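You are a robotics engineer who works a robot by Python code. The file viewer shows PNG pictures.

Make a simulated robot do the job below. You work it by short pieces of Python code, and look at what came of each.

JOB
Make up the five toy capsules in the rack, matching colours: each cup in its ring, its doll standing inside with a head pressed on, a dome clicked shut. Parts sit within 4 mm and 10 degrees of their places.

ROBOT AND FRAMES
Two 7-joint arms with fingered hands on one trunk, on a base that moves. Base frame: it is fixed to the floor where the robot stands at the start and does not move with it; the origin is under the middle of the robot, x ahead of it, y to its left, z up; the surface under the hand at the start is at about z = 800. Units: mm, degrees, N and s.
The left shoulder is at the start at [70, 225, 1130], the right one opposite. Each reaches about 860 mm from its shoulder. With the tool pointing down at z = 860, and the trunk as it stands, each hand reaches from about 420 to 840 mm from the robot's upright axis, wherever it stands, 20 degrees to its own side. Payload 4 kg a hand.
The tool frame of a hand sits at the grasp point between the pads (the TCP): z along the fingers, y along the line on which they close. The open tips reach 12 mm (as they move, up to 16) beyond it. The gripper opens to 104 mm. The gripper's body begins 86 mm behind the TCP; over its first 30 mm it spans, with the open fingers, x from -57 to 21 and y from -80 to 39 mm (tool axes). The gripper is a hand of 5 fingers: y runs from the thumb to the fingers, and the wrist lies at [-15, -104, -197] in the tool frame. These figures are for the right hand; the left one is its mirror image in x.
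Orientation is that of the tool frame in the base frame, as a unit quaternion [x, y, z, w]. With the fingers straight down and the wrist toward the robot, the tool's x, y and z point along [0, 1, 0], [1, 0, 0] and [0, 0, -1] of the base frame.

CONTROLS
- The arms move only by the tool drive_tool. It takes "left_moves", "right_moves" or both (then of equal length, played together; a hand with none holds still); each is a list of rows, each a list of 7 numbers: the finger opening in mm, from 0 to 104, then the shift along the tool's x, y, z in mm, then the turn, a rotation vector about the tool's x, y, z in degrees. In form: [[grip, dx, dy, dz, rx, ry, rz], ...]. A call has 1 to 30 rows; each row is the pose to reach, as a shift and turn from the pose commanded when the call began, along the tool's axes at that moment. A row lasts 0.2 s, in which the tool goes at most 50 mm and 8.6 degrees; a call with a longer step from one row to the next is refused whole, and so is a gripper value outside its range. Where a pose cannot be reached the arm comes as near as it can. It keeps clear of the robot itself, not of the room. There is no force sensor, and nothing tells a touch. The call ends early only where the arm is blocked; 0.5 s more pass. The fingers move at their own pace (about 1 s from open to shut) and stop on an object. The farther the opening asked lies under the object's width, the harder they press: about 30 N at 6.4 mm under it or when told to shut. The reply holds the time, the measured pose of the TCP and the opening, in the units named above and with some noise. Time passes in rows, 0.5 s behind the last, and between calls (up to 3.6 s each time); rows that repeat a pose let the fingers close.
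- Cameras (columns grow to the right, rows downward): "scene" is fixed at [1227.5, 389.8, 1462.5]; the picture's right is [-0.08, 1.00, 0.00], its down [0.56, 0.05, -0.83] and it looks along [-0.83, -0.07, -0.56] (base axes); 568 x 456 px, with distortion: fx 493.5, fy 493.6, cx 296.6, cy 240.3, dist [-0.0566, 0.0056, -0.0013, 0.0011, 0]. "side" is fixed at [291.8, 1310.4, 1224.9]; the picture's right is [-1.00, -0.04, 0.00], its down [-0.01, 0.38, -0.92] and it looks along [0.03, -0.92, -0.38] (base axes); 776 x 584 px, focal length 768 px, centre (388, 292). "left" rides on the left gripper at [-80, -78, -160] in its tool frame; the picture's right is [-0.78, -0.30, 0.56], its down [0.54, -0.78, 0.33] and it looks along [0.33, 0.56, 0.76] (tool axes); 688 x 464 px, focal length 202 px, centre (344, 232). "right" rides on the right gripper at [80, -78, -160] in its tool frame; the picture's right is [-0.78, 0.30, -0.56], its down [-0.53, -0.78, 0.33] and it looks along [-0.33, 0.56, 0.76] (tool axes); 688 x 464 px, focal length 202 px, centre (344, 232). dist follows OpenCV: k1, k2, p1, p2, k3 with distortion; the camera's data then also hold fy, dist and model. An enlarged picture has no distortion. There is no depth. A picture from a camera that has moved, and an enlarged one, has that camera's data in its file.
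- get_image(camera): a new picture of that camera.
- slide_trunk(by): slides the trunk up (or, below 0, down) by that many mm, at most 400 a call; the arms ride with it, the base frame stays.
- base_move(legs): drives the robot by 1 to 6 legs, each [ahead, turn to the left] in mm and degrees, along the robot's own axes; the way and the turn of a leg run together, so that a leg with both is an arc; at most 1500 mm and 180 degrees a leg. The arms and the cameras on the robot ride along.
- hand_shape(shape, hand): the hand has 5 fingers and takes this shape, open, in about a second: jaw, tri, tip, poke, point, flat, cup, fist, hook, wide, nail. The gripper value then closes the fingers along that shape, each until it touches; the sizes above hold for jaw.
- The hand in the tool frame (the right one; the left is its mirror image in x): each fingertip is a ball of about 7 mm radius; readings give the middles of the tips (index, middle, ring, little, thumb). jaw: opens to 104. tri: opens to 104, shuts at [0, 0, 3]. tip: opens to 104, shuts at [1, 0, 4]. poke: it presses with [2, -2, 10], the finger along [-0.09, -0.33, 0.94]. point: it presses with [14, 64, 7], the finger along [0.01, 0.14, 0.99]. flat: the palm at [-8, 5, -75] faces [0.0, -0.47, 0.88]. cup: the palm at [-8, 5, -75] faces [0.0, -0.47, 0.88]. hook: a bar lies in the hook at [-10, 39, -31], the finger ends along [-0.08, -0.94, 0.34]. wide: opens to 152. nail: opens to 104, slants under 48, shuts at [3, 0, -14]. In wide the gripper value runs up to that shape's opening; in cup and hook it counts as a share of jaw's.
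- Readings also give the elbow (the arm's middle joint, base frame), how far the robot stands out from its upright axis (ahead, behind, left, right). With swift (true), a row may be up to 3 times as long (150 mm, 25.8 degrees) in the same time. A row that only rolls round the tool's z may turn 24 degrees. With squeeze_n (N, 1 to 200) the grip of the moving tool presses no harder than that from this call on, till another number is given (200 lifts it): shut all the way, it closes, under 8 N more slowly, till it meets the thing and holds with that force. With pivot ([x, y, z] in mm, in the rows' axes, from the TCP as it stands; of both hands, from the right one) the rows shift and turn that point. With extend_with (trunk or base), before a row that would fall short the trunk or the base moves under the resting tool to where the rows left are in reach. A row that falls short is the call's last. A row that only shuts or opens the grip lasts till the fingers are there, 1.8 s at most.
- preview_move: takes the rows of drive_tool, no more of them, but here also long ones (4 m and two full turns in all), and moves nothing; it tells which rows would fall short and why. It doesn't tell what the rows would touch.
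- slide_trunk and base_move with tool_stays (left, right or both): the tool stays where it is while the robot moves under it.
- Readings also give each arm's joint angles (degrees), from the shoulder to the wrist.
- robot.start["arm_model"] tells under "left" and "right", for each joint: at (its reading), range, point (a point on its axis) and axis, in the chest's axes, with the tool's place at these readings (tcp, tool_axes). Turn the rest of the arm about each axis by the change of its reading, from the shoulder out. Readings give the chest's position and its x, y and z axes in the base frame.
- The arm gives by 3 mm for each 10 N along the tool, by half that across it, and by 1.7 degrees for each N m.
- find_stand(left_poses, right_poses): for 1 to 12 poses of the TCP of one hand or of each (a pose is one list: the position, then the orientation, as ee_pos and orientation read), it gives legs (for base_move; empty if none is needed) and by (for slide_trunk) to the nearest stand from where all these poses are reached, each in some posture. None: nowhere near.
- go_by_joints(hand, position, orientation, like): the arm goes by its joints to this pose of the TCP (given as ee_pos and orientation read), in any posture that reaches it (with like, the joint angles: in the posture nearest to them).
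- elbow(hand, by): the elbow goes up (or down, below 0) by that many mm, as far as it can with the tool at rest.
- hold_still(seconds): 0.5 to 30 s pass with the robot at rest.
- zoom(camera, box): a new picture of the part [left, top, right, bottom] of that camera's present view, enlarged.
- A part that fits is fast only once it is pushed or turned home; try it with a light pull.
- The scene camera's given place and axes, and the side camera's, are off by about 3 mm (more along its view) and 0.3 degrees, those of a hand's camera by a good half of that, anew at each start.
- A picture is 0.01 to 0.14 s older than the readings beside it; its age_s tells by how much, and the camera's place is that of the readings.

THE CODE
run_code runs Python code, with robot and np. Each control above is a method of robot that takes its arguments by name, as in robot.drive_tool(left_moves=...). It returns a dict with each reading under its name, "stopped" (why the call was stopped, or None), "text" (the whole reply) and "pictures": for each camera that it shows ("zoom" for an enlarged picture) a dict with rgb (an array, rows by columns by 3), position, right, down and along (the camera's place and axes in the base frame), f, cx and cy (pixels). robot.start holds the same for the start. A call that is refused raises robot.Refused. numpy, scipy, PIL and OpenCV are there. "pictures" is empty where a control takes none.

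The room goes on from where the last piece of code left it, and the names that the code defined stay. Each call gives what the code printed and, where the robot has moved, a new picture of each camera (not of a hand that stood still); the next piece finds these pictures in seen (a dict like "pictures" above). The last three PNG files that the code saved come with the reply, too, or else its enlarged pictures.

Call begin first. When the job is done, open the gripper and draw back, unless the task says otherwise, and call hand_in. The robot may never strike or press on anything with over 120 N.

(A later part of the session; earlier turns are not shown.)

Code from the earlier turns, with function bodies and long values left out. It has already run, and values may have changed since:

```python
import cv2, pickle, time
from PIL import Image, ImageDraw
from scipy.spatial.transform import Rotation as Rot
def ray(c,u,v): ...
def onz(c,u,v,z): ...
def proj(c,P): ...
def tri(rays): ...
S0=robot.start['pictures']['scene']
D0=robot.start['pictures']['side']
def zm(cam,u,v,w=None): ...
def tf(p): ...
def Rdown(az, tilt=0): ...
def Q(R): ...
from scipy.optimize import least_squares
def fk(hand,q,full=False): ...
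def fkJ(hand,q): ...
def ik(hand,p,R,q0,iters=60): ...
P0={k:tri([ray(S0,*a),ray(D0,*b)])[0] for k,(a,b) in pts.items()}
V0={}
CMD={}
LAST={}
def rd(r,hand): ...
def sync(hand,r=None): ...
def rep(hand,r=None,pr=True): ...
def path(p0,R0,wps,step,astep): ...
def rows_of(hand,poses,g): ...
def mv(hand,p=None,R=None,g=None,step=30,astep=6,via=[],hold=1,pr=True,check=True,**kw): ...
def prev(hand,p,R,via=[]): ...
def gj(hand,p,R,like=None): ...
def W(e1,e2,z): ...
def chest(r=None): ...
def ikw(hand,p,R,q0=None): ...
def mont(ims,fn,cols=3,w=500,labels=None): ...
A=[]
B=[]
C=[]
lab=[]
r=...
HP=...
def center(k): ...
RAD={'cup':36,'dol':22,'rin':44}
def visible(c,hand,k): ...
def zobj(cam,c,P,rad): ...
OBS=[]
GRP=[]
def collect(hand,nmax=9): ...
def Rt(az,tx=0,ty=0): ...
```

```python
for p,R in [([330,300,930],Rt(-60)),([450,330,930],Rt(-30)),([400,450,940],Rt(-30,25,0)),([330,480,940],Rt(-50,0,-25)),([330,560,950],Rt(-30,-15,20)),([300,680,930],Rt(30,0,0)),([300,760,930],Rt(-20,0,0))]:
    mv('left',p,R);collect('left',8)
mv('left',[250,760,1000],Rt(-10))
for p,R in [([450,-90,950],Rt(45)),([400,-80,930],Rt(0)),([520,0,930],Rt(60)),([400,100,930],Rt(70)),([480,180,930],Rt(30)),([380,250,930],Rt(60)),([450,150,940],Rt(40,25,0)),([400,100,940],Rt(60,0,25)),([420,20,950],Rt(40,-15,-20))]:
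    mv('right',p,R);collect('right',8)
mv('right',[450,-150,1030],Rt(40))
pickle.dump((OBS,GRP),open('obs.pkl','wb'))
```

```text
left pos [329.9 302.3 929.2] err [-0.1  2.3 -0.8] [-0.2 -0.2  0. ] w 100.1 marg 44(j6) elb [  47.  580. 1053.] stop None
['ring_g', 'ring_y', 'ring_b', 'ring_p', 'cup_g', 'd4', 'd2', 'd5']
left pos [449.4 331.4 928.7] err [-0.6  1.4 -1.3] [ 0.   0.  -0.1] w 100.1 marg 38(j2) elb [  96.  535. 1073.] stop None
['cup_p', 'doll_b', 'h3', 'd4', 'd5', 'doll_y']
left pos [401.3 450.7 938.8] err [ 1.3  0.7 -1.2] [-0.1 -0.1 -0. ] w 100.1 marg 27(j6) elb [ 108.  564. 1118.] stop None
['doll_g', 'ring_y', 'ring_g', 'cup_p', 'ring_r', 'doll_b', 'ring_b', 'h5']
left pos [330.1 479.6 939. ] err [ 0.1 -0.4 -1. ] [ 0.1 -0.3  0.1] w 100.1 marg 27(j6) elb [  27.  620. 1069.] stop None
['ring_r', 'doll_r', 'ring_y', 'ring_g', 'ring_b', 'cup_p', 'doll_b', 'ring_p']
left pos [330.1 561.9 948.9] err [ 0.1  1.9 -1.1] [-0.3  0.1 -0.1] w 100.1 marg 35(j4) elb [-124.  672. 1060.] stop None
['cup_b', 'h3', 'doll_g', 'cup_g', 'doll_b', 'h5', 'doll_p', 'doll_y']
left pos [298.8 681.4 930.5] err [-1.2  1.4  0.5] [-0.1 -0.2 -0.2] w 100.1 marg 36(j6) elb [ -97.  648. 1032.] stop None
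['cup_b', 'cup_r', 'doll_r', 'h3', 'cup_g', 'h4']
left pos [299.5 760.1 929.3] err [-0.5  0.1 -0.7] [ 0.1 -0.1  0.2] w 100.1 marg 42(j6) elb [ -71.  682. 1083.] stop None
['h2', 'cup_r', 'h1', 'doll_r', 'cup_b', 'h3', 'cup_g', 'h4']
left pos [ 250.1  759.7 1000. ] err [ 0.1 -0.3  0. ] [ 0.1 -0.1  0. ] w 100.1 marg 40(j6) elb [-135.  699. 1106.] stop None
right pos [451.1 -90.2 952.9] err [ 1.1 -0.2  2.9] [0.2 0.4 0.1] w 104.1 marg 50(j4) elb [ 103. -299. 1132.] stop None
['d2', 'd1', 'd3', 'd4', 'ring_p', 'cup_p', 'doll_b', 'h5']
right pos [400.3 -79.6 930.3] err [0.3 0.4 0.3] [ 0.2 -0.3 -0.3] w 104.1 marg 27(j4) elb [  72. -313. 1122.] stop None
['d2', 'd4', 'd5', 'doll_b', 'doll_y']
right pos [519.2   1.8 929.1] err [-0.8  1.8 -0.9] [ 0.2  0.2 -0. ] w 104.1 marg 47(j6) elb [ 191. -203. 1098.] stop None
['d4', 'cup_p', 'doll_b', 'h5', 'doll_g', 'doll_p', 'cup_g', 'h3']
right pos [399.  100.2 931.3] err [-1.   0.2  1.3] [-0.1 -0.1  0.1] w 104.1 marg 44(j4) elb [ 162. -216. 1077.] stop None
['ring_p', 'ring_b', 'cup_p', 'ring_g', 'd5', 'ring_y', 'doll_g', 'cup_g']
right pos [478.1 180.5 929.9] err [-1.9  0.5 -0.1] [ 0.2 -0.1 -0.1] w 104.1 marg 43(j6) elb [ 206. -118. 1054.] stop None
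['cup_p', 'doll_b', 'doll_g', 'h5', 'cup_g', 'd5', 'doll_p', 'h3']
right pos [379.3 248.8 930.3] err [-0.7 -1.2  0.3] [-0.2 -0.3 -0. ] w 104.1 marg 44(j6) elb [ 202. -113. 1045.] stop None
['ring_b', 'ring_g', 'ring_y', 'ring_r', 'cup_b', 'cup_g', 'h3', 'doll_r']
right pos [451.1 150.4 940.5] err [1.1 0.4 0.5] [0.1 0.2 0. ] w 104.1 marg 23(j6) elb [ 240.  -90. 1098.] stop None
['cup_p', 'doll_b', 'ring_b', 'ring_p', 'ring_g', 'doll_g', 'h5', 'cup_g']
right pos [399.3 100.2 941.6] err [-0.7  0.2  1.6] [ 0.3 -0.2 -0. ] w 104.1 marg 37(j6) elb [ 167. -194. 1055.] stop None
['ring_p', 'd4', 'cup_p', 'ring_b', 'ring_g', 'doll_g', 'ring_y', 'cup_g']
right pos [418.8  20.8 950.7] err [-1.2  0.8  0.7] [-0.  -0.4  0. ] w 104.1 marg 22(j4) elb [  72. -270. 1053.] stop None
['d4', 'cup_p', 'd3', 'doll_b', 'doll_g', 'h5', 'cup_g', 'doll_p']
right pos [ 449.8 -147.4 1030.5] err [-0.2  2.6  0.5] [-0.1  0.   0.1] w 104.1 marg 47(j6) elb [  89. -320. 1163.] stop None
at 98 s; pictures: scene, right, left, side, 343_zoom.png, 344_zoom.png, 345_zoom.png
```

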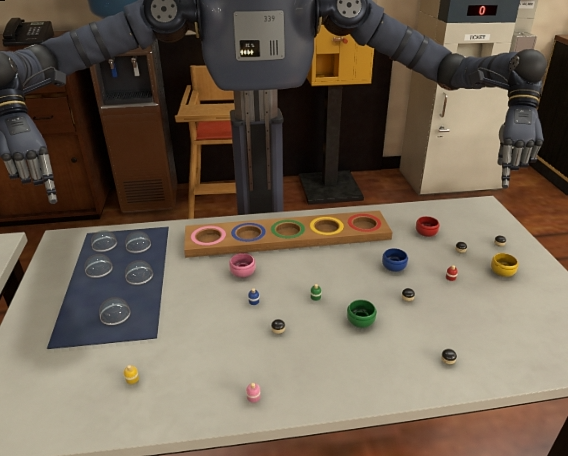

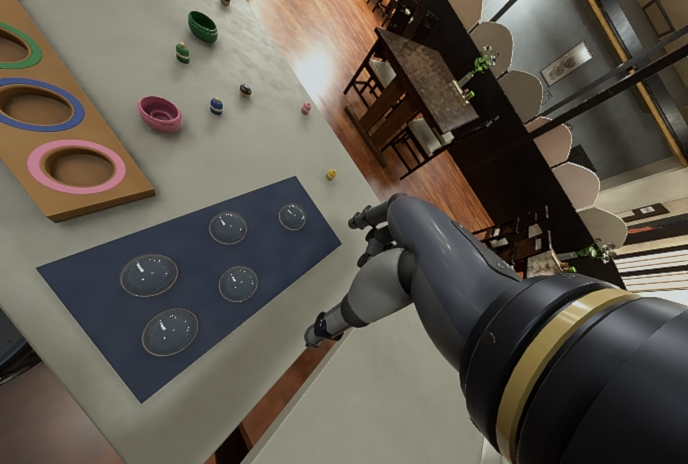

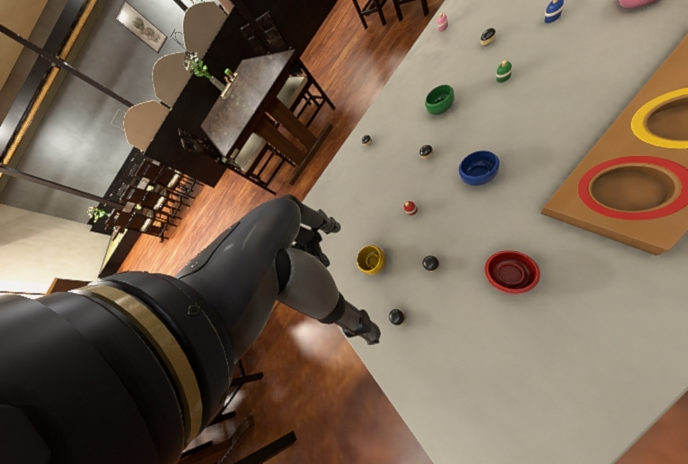

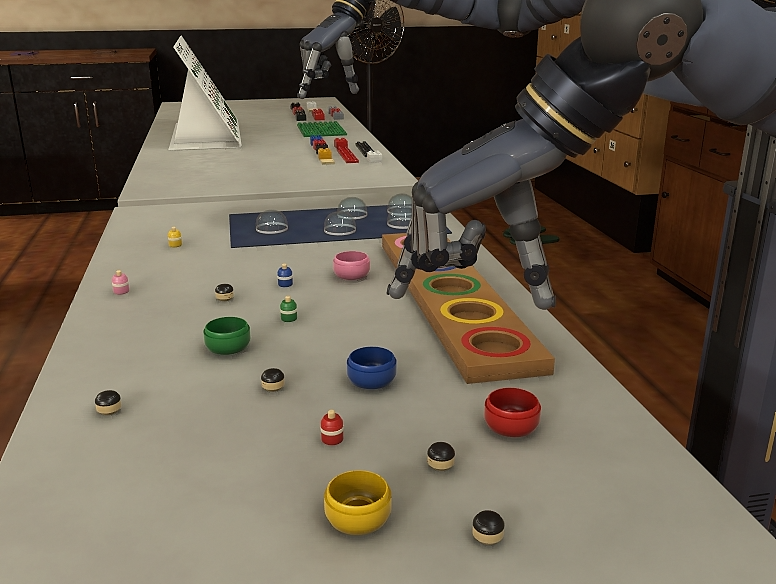

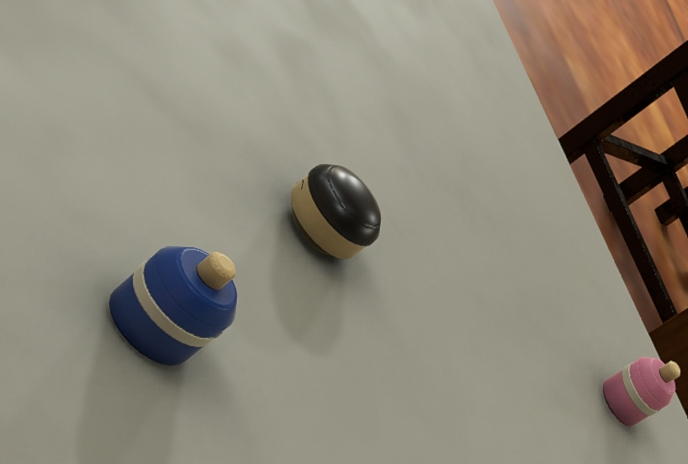

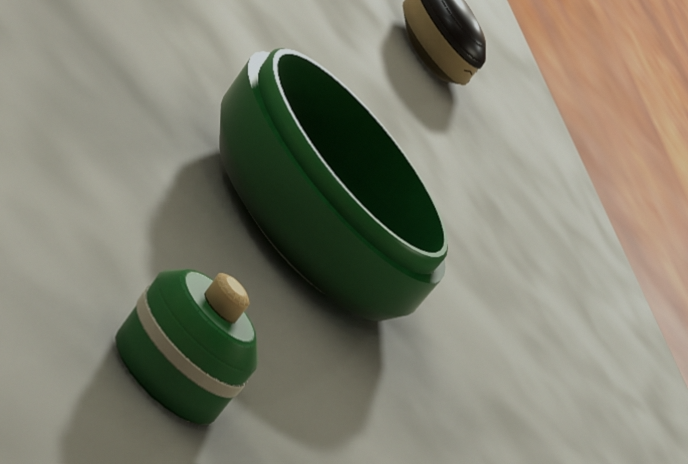

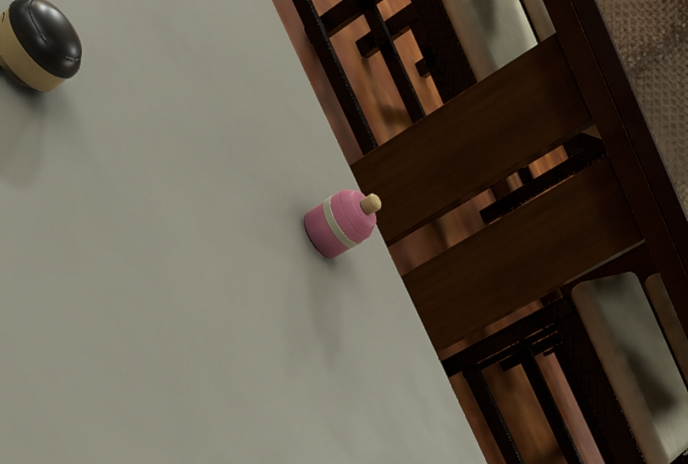

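```python
for k,(a,b) in V0.items():
    OBS.append(dict(cam='scene',g=-1,k=k,pic=a));OBS.append(dict(cam='side',g=-1,k=k,pic=b))
def cmask(rgb,col):
    h=cv2.cvtColor(cv2.GaussianBlur(rgb,(3,3),0),cv2.COLOR_RGB2HSV).astype(int);H,S,V=h[...,0],h[...,1],h[...,2]
    if col=='r': m=((H<7)|(H>174))&(S>115)&(V>25)
    if col=='y': m=(H>=19)&(H<31)&(S>160)&(V>40)
    if col=='g': m=(H>42)&(H<88)&(S>75)&(V>12)
    if col=='b': m=(H>100)&(H<128)&(S>85)&(V>15)
    if col=='p': m=((H>155)|(H<3))&(S>62)&(V>45)
    if col=='k': m=(V<62)&((S<120)|(V<30))
    return m.astype(np.uint8)
def circ(r,z,n=48):
    t=np.arange(n)*2*np.pi/n; return np.stack([r*np.cos(t),r*np.sin(t),np.full(n,z)],1)
PROF={'ring':[(41,0)],'cup':[(15,0),(23,5),(27,11),(28.5,17),(28.5,25.5),(26,30),(25,32)],'doll':[(10.7,0),(11,1),(11,20),(7.8,26.5)],'head':[(13.2,12.5),(13.2,15),(9.5,20),(4,22)]}
def kind(k): return 'ring' if k.startswith('ring') else 'cup' if k.startswith('cup') else 'doll' if k.startswith('doll') else 'head' if k[0]=='h' else 'dome'
def mpts(prof,n=48): return np.vstack([circ(r,z,n) for r,z in prof])
POS={k:np.array([p[0],p[1],819. if kind(k)=='ring' else 796.]) for k,p in P0.items()}
ND=32;TH=np.arange(ND)*2*np.pi/ND;DIRS=np.stack([np.cos(TH),np.sin(TH)],1)
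def segment(pic,col,uvm,grow=25):
    m=cmask(pic['rgb'],col); m=cv2.morphologyEx(m,cv2.MORPH_OPEN,np.ones((3,3),np.uint8))
    hull=cv2.convexHull(uvm.astype(np.float32)).astype(np.int32)
    roi=np.zeros_like(m);cv2.fillConvexPoly(roi,hull,1);roi2=cv2.dilate(roi,cv2.getStructuringElement(cv2.MORPH_ELLIPSE,(2*grow+1,2*grow+1)))
    m&=roi2
    n,lb,st,_=cv2.connectedComponentsWithStats(m)
    if n<2: return None
    big=st[1:,4].max(); keep=[i for i in range(1,n) if st[i,4]>0.04*big and (roi[lb==i].mean()>0.3)]
    ys,xs=np.nonzero(np.isin(lb,keep))
    if len(xs)<50: return None
    return cv2.convexHull(np.stack([xs,ys],1).astype(np.float32))[:,0]+0.5
ims=[];lab=[]
for o in OBS:
    kd=kind(o['k']); o['hull']=None
    if kd=='dome': continue
    uv=proj(o['pic'],mpts(PROF[kd])+POS[o['k']])
    o['hull']=segment(o['pic'],'k' if kd=='head' else o['k'][-1],uv,30)
def ov(pic,polys,crop=True,m=40):
    im=pic['rgb'].copy();cols=[(255,255,0),(0,255,255),(255,0,255),(255,255,255)]
    for j,p in enumerate(polys):
        if p is not None: cv2.polylines(im,[((p-0.5)*16).astype(np.int32)],True,cols[j%4],1,cv2.LINE_AA,4)
    if crop:
        a=np.vstack([p for p in polys if p is not None]);c=(a.min(0)+a.max(0))/2;s=(a.max(0)-a.min(0)).max()/2+m
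        return Image.fromarray(im).crop((int(c[0]-s),int(c[1]-s),int(c[0]+s),int(c[1]+s)))
    return Image.fromarray(im)
def hullof(uv): return cv2.convexHull(uv.astype(np.float32))[:,0]
good=[i for i,o in enumerate(OBS) if o['hull'] is not None];print(len(good),len(OBS))
for j in range(3):
    ii=good[j*64:(j+1)*64]
    if ii: mont([ov(OBS[i]['pic'],[OBS[i]['hull']],m=15) for i in ii],f'm{j}.png',8,190,ii)
```

```text
186 215
at 98 s; pictures: m0.png, m1.png, m2.png
```

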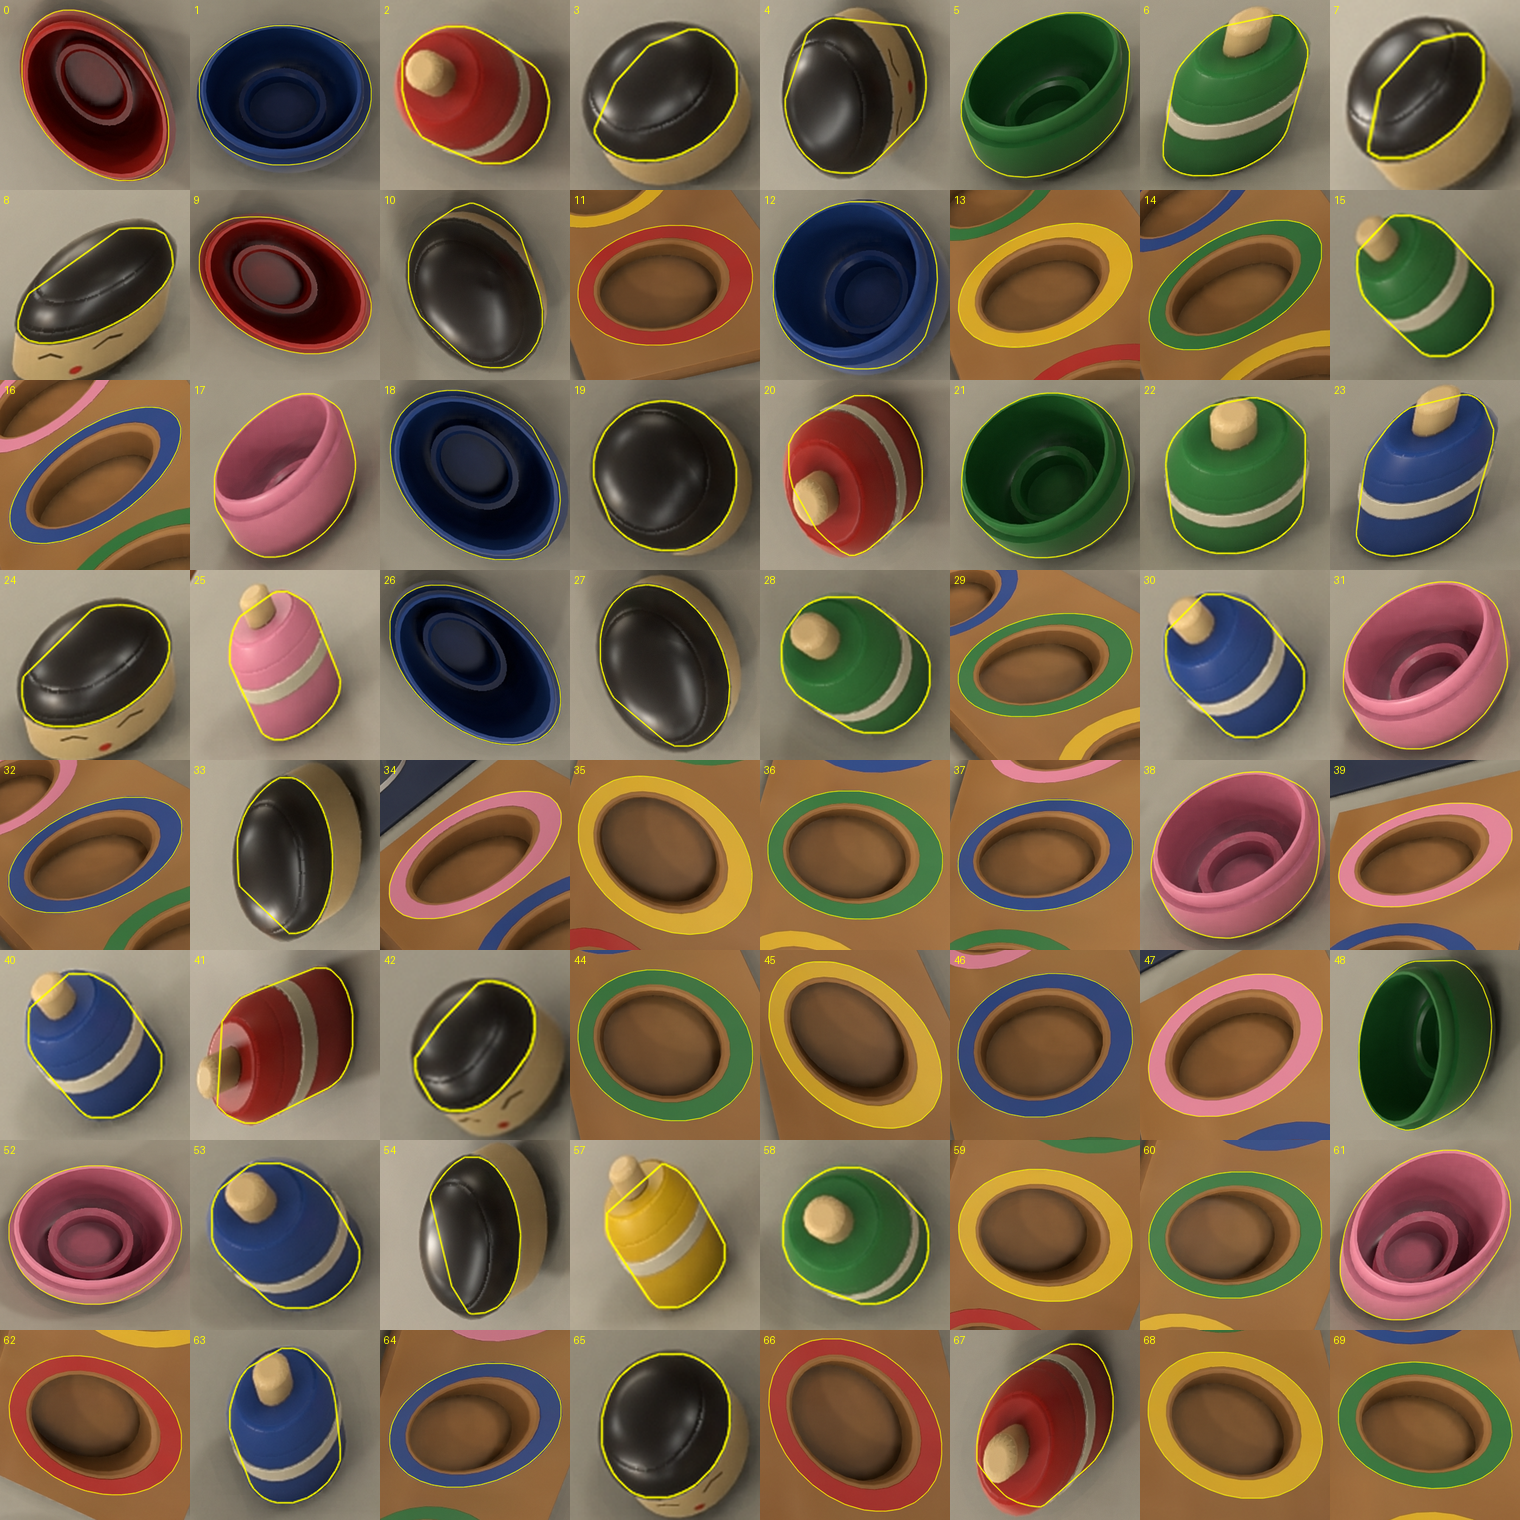

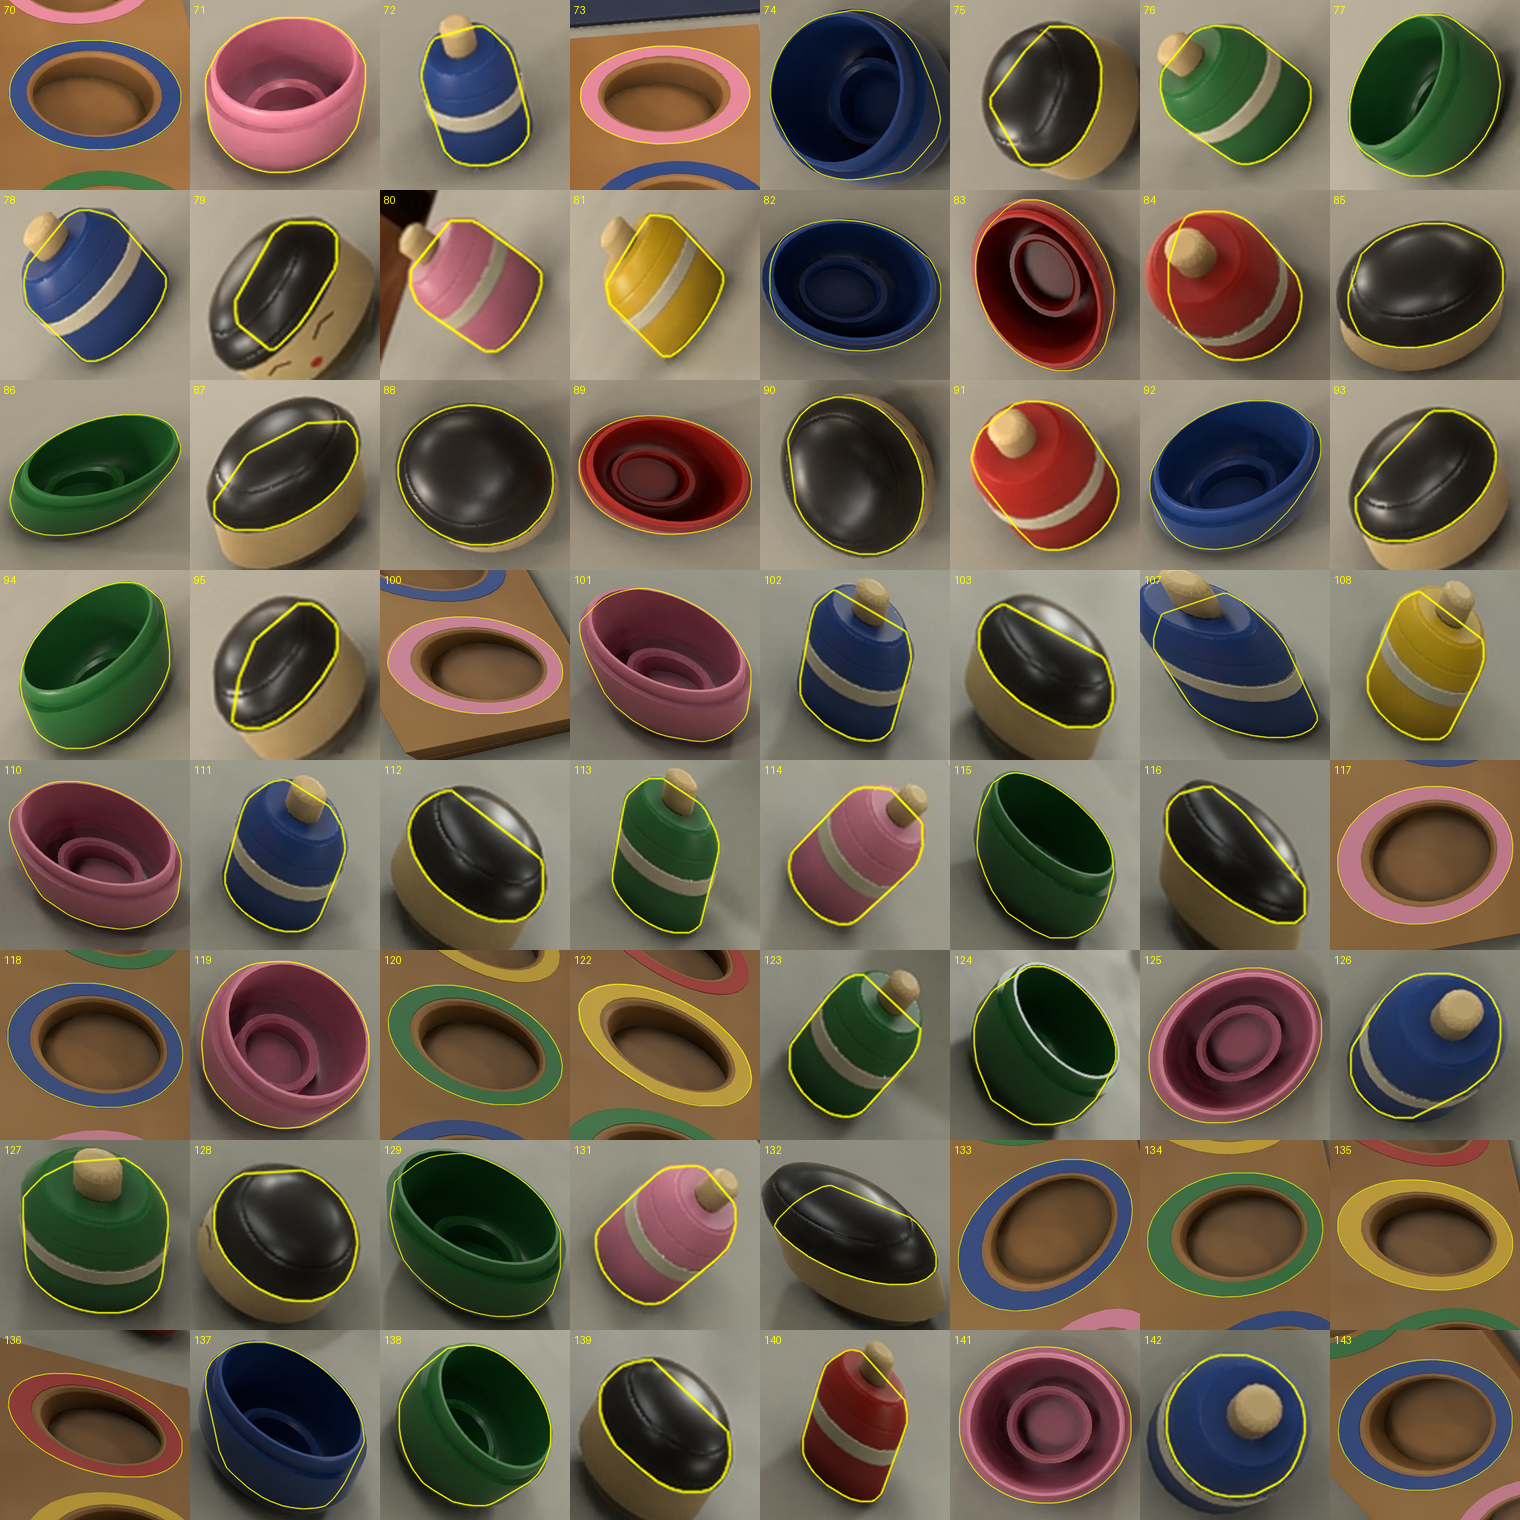

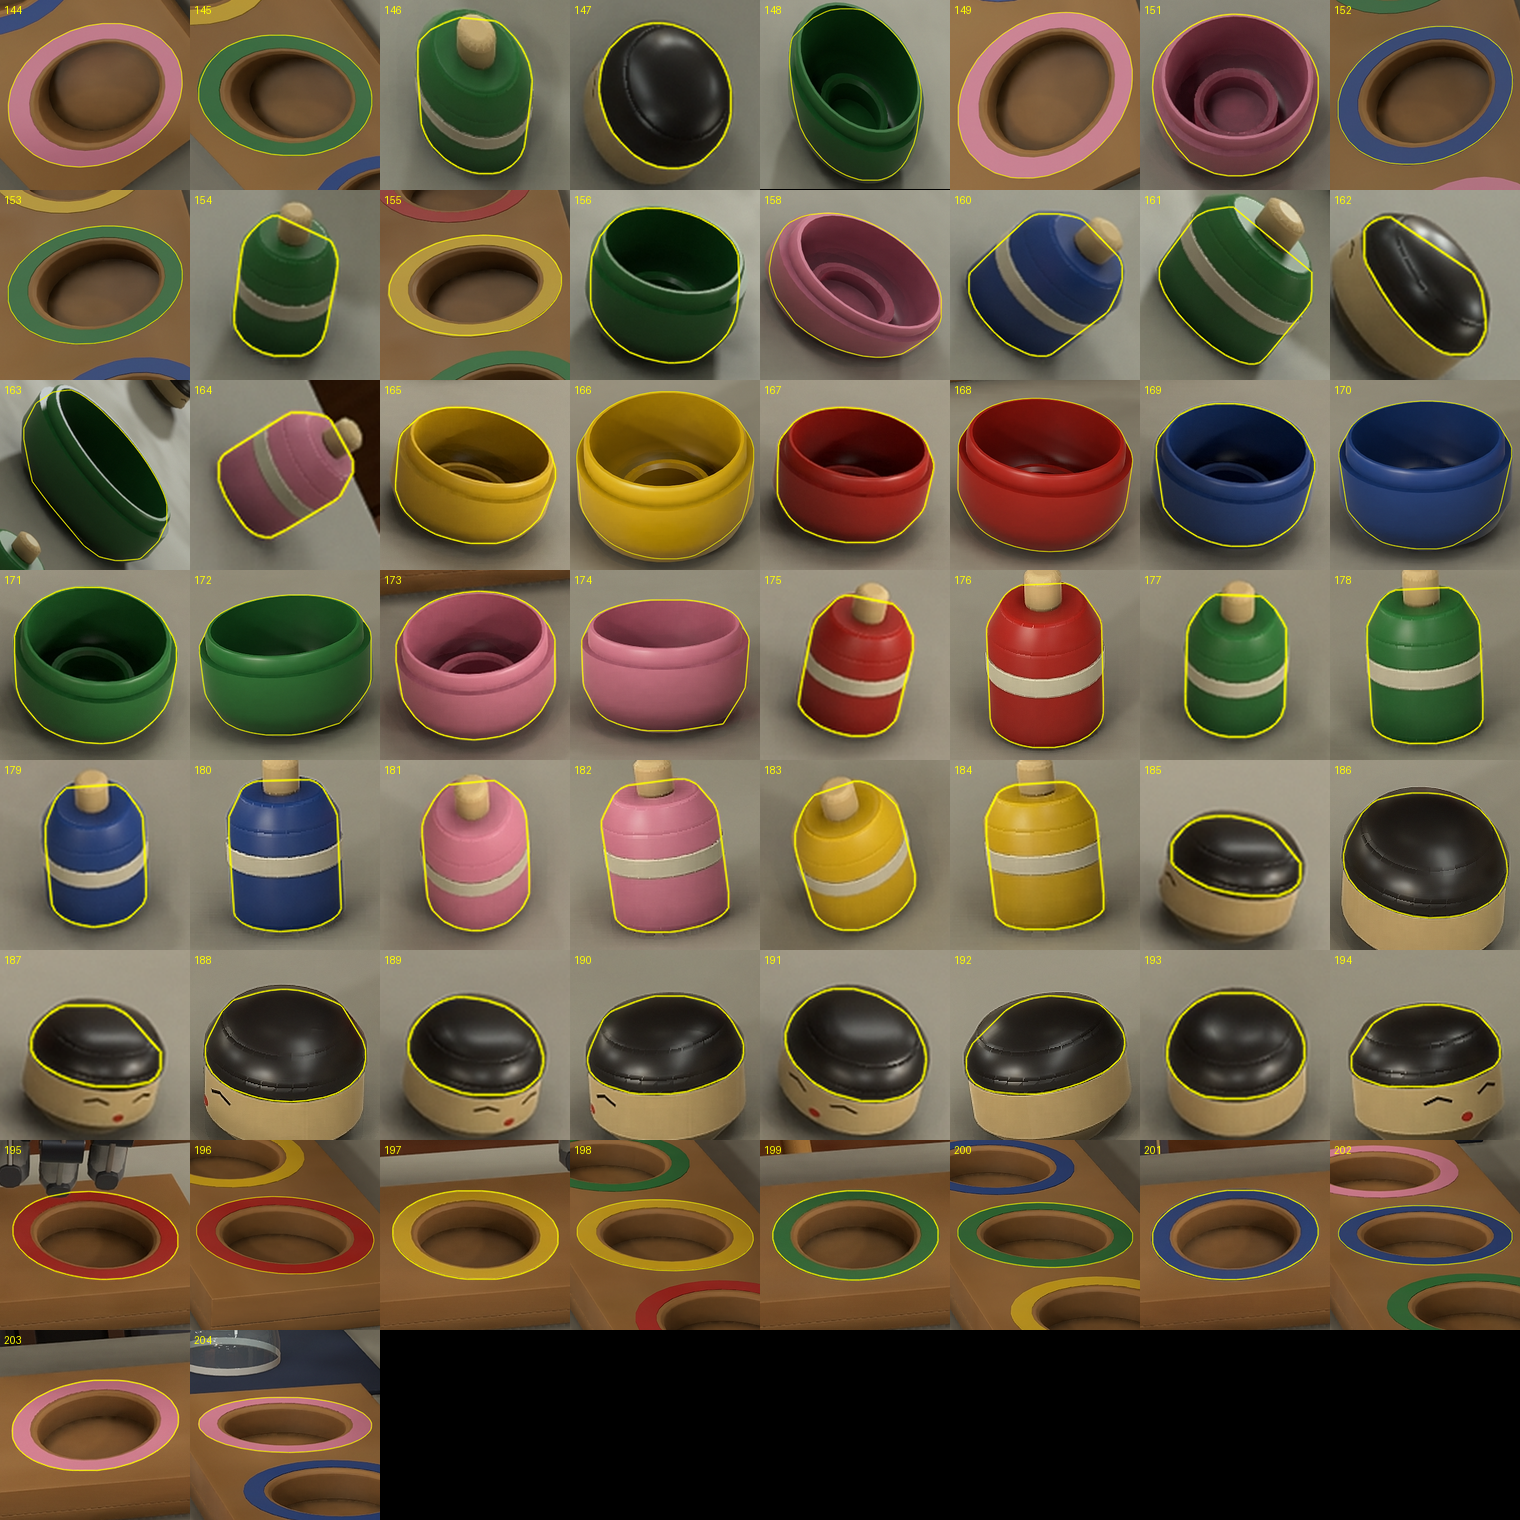

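```python
from scipy.sparse import lil_matrix
from scipy.ndimage import map_coordinates
CAL={c:np.zeros(6) for c in ['scene','side','left','right']}
def rv2m(v): return cv2.Rodrigues(np.radians(np.asarray(v,float)))[0]
def fixcam(pic,cam,cal=None,gn=None,tcp=None):
    cal=CAL[cam] if cal is None else cal
    M=np.stack([pic['right'],pic['down'],pic['along']],1); U,_,Vt=np.linalg.svd(M);M=U@Vt
    p=pic['position']+M@cal[:3]; M=M@rv2m(cal[3:])
    if gn is not None:
        Rg=rv2m(gn[3:]); p=tcp+Rg@(p-tcp)+gn[:3]; M=Rg@M
    d=dict(pic);d.update(position=p,right=M[:,0],down=M[:,1],along=M[:,2]);return d
def labimg(pic):
    if 'lab' not in pic: pic['lab']=cv2.GaussianBlur(cv2.cvtColor(pic['rgb'],cv2.COLOR_RGB2LAB).astype(np.float32),(0,0),0.8)*np.array([0.6,1,1],np.float32)
    return pic['lab']
def resample(h,n):
    h=h.astype(float); 
    if cv2.contourArea(h.astype(np.float32),True)<0: h=h[::-1]
    e=np.roll(h,-1,0)-h;l=np.linalg.norm(e,axis=1);s=np.r_[0,np.cumsum(l)];t=(np.arange(n)+.5)/n*s[-1]
    i=np.searchsorted(s,t)-1;P=h[i]+e[i]*((t-s[i])/l[i])[:,None];N=np.stack([e[i,1],-e[i,0]],1)/l[i][:,None]
    return P,N
def edges(pic,P,N,rng,thr=2.0):
    L=labimg(pic);t=np.arange(-rng-1,rng+1.01,0.5);T=np.stack([-N[:,1],N[:,0]],1);acc=0
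    for s in (-1.5,0,1.5):
        X=P[:,None]+N[:,None]*t[None,:,None]+T[:,None]*s-0.5
        acc=acc+np.stack([map_coordinates(L[...,c],[X[...,1],X[...,0]],order=1,mode='nearest') for c in range(3)],-1)/3
    g=np.linalg.norm(acc[:,2:]-acc[:,:-2],axis=2);tt=t[1:-1]
    j=(g*np.exp(-0.5*(tt/(1.2*rng))**2)).argmax(1).clip(1,len(tt)-2);ii=np.arange(len(P))
    a,b,c=g[ii,j-1],g[ii,j],g[ii,j+1];off=tt[j]+0.5*np.clip(0.5*(a-c)/np.minimum(a-2*b+c,-1e-6),-1,1)
    M=P+N*off[:,None];H,W_=L.shape[:2]
    ok=(b>thr)&(M[:,0]>2)&(M[:,0]<W_-2)&(M[:,1]>2)&(M[:,1]<H-2)
    return M,ok
GN=np.zeros((len(GRP),6));ZT=796.;ZR=819.
def ocam(o,cal=None,gn=None):
    if o['g']<0: return fixcam(o['pic'],o['cam'],cal)
    return fixcam(o['pic'],o['cam'],cal,GN[o['g']] if gn is None else gn,GRP[o['g']]['cmd'][0])
def BA(obs,freeprof=(),nfev=25):
    global GN,ZT,ZR
    cams=list(CAL);ks=sorted({o['k'] for o in obs});x0=[];ix={}
    def add(n,v): ix[n]=np.arange(len(x0),len(x0)+len(v));x0.extend(v)
    for c in cams: add(c,CAL[c])
    for g in range(len(GRP)): add(g,GN[g])
    for k in ks: add(k,POS[k][:2])
    add('zt',[ZT]);add('zr',[ZR])
    for kd in PROF: add('P'+kd,np.ravel(PROF[kd]))
    x0=np.array(x0,float);pw=np.zeros(len(x0));pm=x0.copy()
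    for c in cams: pw[ix[c]]=1/np.array([3,3,4,.3,.3,.3] if c in('scene','side') else [2,2,2,.2,.2,.2]);pm[ix[c]]=0
    for g in range(len(GRP)): pw[ix[g]]=1/np.array([.5,.5,.5,.15,.15,.15]);pm[ix[g]]=0
    for kd in PROF:
        pw[ix['P'+kd]]=0.5 if kd in freeprof else 300
        if PROF[kd][0][1]==0: pw[ix['P'+kd][1]]=300
    def ores(o,x):
        kd=kind(o['k']);c=ocam(o,x[ix[o['cam']]],x[ix[o['g']]] if o['g']>=0 else None)
        P=np.r_[x[ix[o['k']]],x[ix['zr' if kd=='ring' else 'zt'][0]]]
        uv=proj(c,mpts(x[ix['P'+kd]].reshape(-1,2))+P)
        e=((uv@o['N'].T).max(0)-o['h'])/o['sc']
        return e
    def cols(o):
        kd=kind(o['k'])
        return np.r_[ix[o['cam']],ix[o['g']] if o['g']>=0 else [],ix[o['k']],ix['zr' if kd=='ring' else 'zt'],ix['P'+kd] if kd in freeprof else []].astype(int)
    x=x0.copy()
    for it in range(nfev):
        A=np.diag(pw**2+1e-3);b=-pw**2*(x-pm);E=[]
        for o in obs:
            e=ores(o,x);cs=cols(o);J=np.zeros((len(e),len(cs)))
            for j,cj in enumerate(cs):
                y=x.copy();y[cj]+=1e-3;J[:,j]=(ores(o,y)-e)/1e-3
            s=max(0.2,1.5*np.median(np.abs(e)));w=1/(1+(e/s)**2)/(0.25**2*len(e)/4)*(0.2/s)
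            A[np.ix_(cs,cs)]+=J.T@(J*w[:,None]);b[cs]-=J.T@(w*e);E.append(np.median(np.abs(e)));o['err']=E[-1]
        dx=np.linalg.solve(A,b);x+=dx
        if np.abs(dx).max()<0.02: break
    for c in cams: CAL[c]=x[ix[c]]
    GN=np.array([x[ix[g]] for g in range(len(GRP))]);ZT=x[ix['zt'][0]];ZR=x[ix['zr'][0]]
    for k in POS:
        if k in ks: POS[k][:2]=x[ix[k]]
        POS[k][2]=ZR if kind(k)=='ring' else ZT
    for kd in PROF: PROF[kd]=x[ix['P'+kd]].reshape(-1,2).round(3).tolist()
    sd=np.sqrt(np.diag(np.linalg.inv(A)))
    print('it',it,'med err',np.median(E),'zt',ZT,sd[ix['zt']],'zr',ZR)
    for c in cams: print(c,CAL[c],sd[ix[c]])
    print('GN sd',GN.std(0))
def scale(o):
    c=o['pic'];P=POS[o['k']]-c['position'];return c['f']/(P@c['along'])
use=[o for o in OBS if o['hull'] is not None and kind(o['k'])!='head']
for o in use: o['N']=DIRS;o['h']=(o['hull']@DIRS.T).max(0);o['sc']=scale(o)
t0=time.time();BA(use,('ring','cup','doll'),12);print(time.time()-t0);print(PROF)
```

```text
it 11 med err 0.1815707387563213 zt 800.9593164588863 [0.682] zr 823.2768696595326
scene [ 2.307 -0.288 -4.449  0.038  0.156 -0.121] [1.05  0.967 1.065 0.047 0.05  0.033]
side [-0.607  0.67   2.565  0.216  0.123  0.11 ] [0.863 0.701 0.998 0.028 0.047 0.034]
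left [-0.218  0.314 -4.902  0.047 -0.058 -0.059] [0.484 0.416 0.463 0.053 0.059 0.056]
right [1.151 0.803 1.142 0.182 0.071 0.02 ] [0.548 0.514 0.504 0.063 0.063 0.064]
GN sd [0.293 0.341 0.365 0.071 0.056 0.045]
14.721463441848755
{'ring': [[40.758, -0.0]], 'cup': [[15.262, -0.0], [22.447, 2.989], [26.312, 9.18], [27.357, 17.233], [27.846, 25.819], [25.758, 30.227], [24.813, 31.822]], 'doll': [[9.31, 0.0], [10.508, 1.006], [10.616, 20.454], [8.202, 25.465]], 'head': [[13.2, 12.5], [13.2, 15.0], [9.5, 20.0], [4.0, 22.0]]}
at 98 s; pictures: none, as the robot has not moved
```

```python
PROF['head']=[(7,0),(13,5.5),(13.2,14),(12.5,17),(9.5,20.3),(4,22)]
PROF['cup']=[(15,0),(21,2.5),(25,7),(27.2,12),(27.9,17),(27.9,25.8),(25.7,30.2),(24.8,31.8)]
PROF['doll']=[(10,0),(10.8,1),(10.8,18),(10.3,21),(7.8,26)]
def reedge(obs,rngmm,n=48):
    for o in obs:
        c=ocam(o);kd=kind(o['k']);o['sc']=scale(o)
        P,N=resample(hullof(proj(c,mpts(PROF[kd],96)+POS[o['k']])),n)
        M,ok=edges(o['pic'],P,N,max(3,rngmm*o['sc']))
        o['N']=N[ok];o['h']=(M*N).sum(1)[ok];o['M']=M[ok]
# heads: initial xy from hair masks
hp=PROF['head'];PROF['head']=[(13.2,12.5),(13.2,15),(9.5,20),(4,22)]
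for k in ['h1','h2','h3','h4','h5']:
    ob=[o for o in OBS if o['k']==k and o['hull'] is not None]
    f=lambda x:np.concatenate([((proj(ocam(o),mpts(PROF['head'])+np.r_[x,ZT])@DIRS.T).max(0)-(o['hull']@DIRS.T).max(0))/scale(o) for o in ob])
    POS[k][:2]=least_squares(f,POS[k][:2],loss='cauchy',f_scale=0.5).x
PROF['head']=hp
use=[o for o in OBS if kind(o['k'])!='dome']
for rng in [2.0,1.0,0.7]:
    reedge(use,rng);BA(use,('ring','cup','doll','head'),6)
print(PROF)
for k in POS: print(k,POS[k])
sel=use[::3]
mont([ov(o['pic'],[hullof(proj(ocam(o),mpts(PROF[kind(o['k'])])+POS[o['k']]))],m=15) for o in sel],'m0.png',8,190,['%s %.2f'%(o['cam'],o['err']) for o in sel])
for g,G in enumerate(GRP): print(G['hand'],GN[g],np.array(G['r'][G['hand']+'_ee_pos'])-G['cmd'][0])
```

```text
it 5 med err 0.08795330090564338 zt 801.002092809874 [0.605] zr 823.1913304150986
scene [ 2.121  0.014 -4.279  0.048  0.172 -0.13 ] [0.897 0.741 0.988 0.033 0.042 0.028]
side [-0.216  1.041  2.848  0.225  0.111  0.13 ] [0.782 0.601 0.92  0.021 0.043 0.029]
left [ 0.154  0.505 -4.913  0.049 -0.094 -0.059] [0.449 0.379 0.44  0.05  0.053 0.053]
right [ 1.123  0.392  1.21   0.125  0.055 -0.016] [0.505 0.475 0.478 0.059 0.058 0.06 ]
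GN sd [0.358 0.373 0.43  0.061 0.057 0.039]
it 5 med err 0.06939883241975334 zt 801.0692942114752 [0.583] zr 823.2304038181388
scene [ 2.077 -0.025 -4.272  0.047  0.175 -0.13 ] [0.884 0.715 0.977 0.031 0.042 0.027]
side [-0.222  0.952  2.9    0.223  0.112  0.129] [0.769 0.586 0.908 0.02  0.042 0.027]
left [ 0.1    0.482 -4.932  0.047 -0.087 -0.059] [0.444 0.375 0.435 0.049 0.052 0.052]
right [ 1.135  0.4    1.229  0.125  0.051 -0.014] [0.499 0.468 0.471 0.058 0.057 0.06 ]
GN sd [0.364 0.393 0.455 0.062 0.057 0.038]
it 5 med err 0.06567658820421796 zt 801.0072419050081 [0.588] zr 823.2239157414875
scene [ 2.06  -0.047 -4.296  0.046  0.176 -0.131] [0.88  0.712 0.974 0.031 0.041 0.027]
side [-0.205  0.89   2.891  0.219  0.11   0.133] [0.766 0.581 0.905 0.02  0.042 0.027]
left [ 0.093  0.493 -4.927  0.048 -0.087 -0.059] [0.442 0.374 0.433 0.049 0.052 0.052]
right [ 1.123  0.396  1.224  0.126  0.054 -0.015] [0.497 0.467 0.47  0.058 0.057 0.06 ]
GN sd [0.365 0.398 0.457 0.062 0.058 0.038]
{'ring': [[40.927, 0.0]], 'cup': [[16.911, -0.0], [24.225, 3.8], [24.839, 4.789], [27.864, 11.791], [27.859, 17.016], [27.939, 25.833], [26.38, 29.059], [23.507, 32.182]], 'doll': [[9.829, -0.0], [10.799, 0.899], [10.922, 18.122], [10.835, 20.66], [7.975, 25.926]], 'head': [[2.944, 0.0], [12.385, 4.838], [12.63, 15.221], [12.121, 16.586], [9.945, 19.835], [4.0, 22.0]]}
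cup_y [335.179 781.157 801.007]
cup_r [189.664 632.521 801.007]
cup_b [336.409 541.091 801.007]
cup_g [518.041 462.33  801.007]
cup_p [384.736 208.11  801.007]
doll_r [369.176 660.957 801.007]
doll_g [456.472 371.758 801.007]
doll_b [480.874 247.601 801.007]
doll_p [715.867 282.522 801.007]
doll_y [698.156  70.555 801.007]
h1 [228.141 801.176 801.007]
h2 [263.366 701.8   801.007]
h3 [445.352 559.866 801.007]
h4 [609.866 614.413 801.007]
h5 [558.359 305.806 801.007]
ring_r [191.653 478.266 823.224]
ring_y [213.863 386.095 823.224]
ring_g [236.032 293.59  823.224]
ring_b [258.231 201.27  823.224]
ring_p [280.421 108.917 823.224]
d1 [ 312.248 -145.089  801.007]
d2 [301.301 -64.771 801.007]
d3 [ 404.079 -119.592  801.007]
d4 [415.316 -21.912 801.007]
d5 [545.249 -25.328 801.007]
left [-0.101  0.153 -0.552  0.08   0.01   0.079] [-1.5 -0.3  1.2]
left [ 0.373 -0.584 -0.155 -0.074 -0.032 -0.04 ] [ 0.1  0.7 -0.1]
left [ 0.492  0.253  0.395 -0.027 -0.076 -0.015] [ 0.8  0.3 -0.2]
left [-0.35  -0.17  -0.123  0.007  0.046  0.038] [ 1.   1.1 -0.9]
left [-0.36  -0.285  0.005 -0.001 -0.128 -0.033] [ 1.2  0.2 -1.1]
left [-0.591  0.942 -1.042  0.084  0.129  0.056] [-0.1  2.3 -0.8]
left [ 0.442 -0.18   0.405  0.038 -0.037 -0.016] [-0.6  1.4 -1.3]
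left [ 0.296  0.124  0.711 -0.016 -0.058 -0.01 ] [ 1.3  0.7 -1.2]
left [ 0.172  0.073 -0.301  0.054  0.006  0.005] [ 0.1 -0.4 -1. ]
left [ 0.48  -0.188 -0.314  0.077  0.022  0.044] [ 0.1  1.9 -1.1]
left [-0.052 -0.424  0.894 -0.146 -0.068 -0.021] [-1.2  1.4  0.5]
left [-0.465  0.135  0.304 -0.027 -0.024 -0.063] [-0.5  0.1 -0.7]
right [ 0.195 -0.016 -0.197 -0.105  0.015  0.005] [ 1.1 -0.2  2.9]
right [-0.058 -0.008 -0.057 -0.042  0.002  0.042] [0.3 0.4 0.3]
right [0.216 0.145 0.116 0.021 0.025 0.006] [-0.8  1.8 -0.9]
right [-0.4   -0.044  0.455  0.091 -0.079  0.03 ] [-1.   0.2  1.3]
right [-0.528 -0.201 -0.224  0.022  0.087 -0.045] [-1.9  0.5 -0.1]
right [-0.202  0.375  0.611  0.023  0.004  0.002] [-0.7 -1.2  0.3]
right [-0.284  0.571 -0.465  0.081  0.035 -0.041] [1.1 0.4 0.5]
right [ 0.621  0.299 -0.366  0.015 -0.06   0.048] [-0.7  0.2  1.6]
right [ 0.047 -1.    -0.097  0.042 -0.023 -0.043] [-1.2  0.8  0.7]
at 98 s; pictures: m0.png
```

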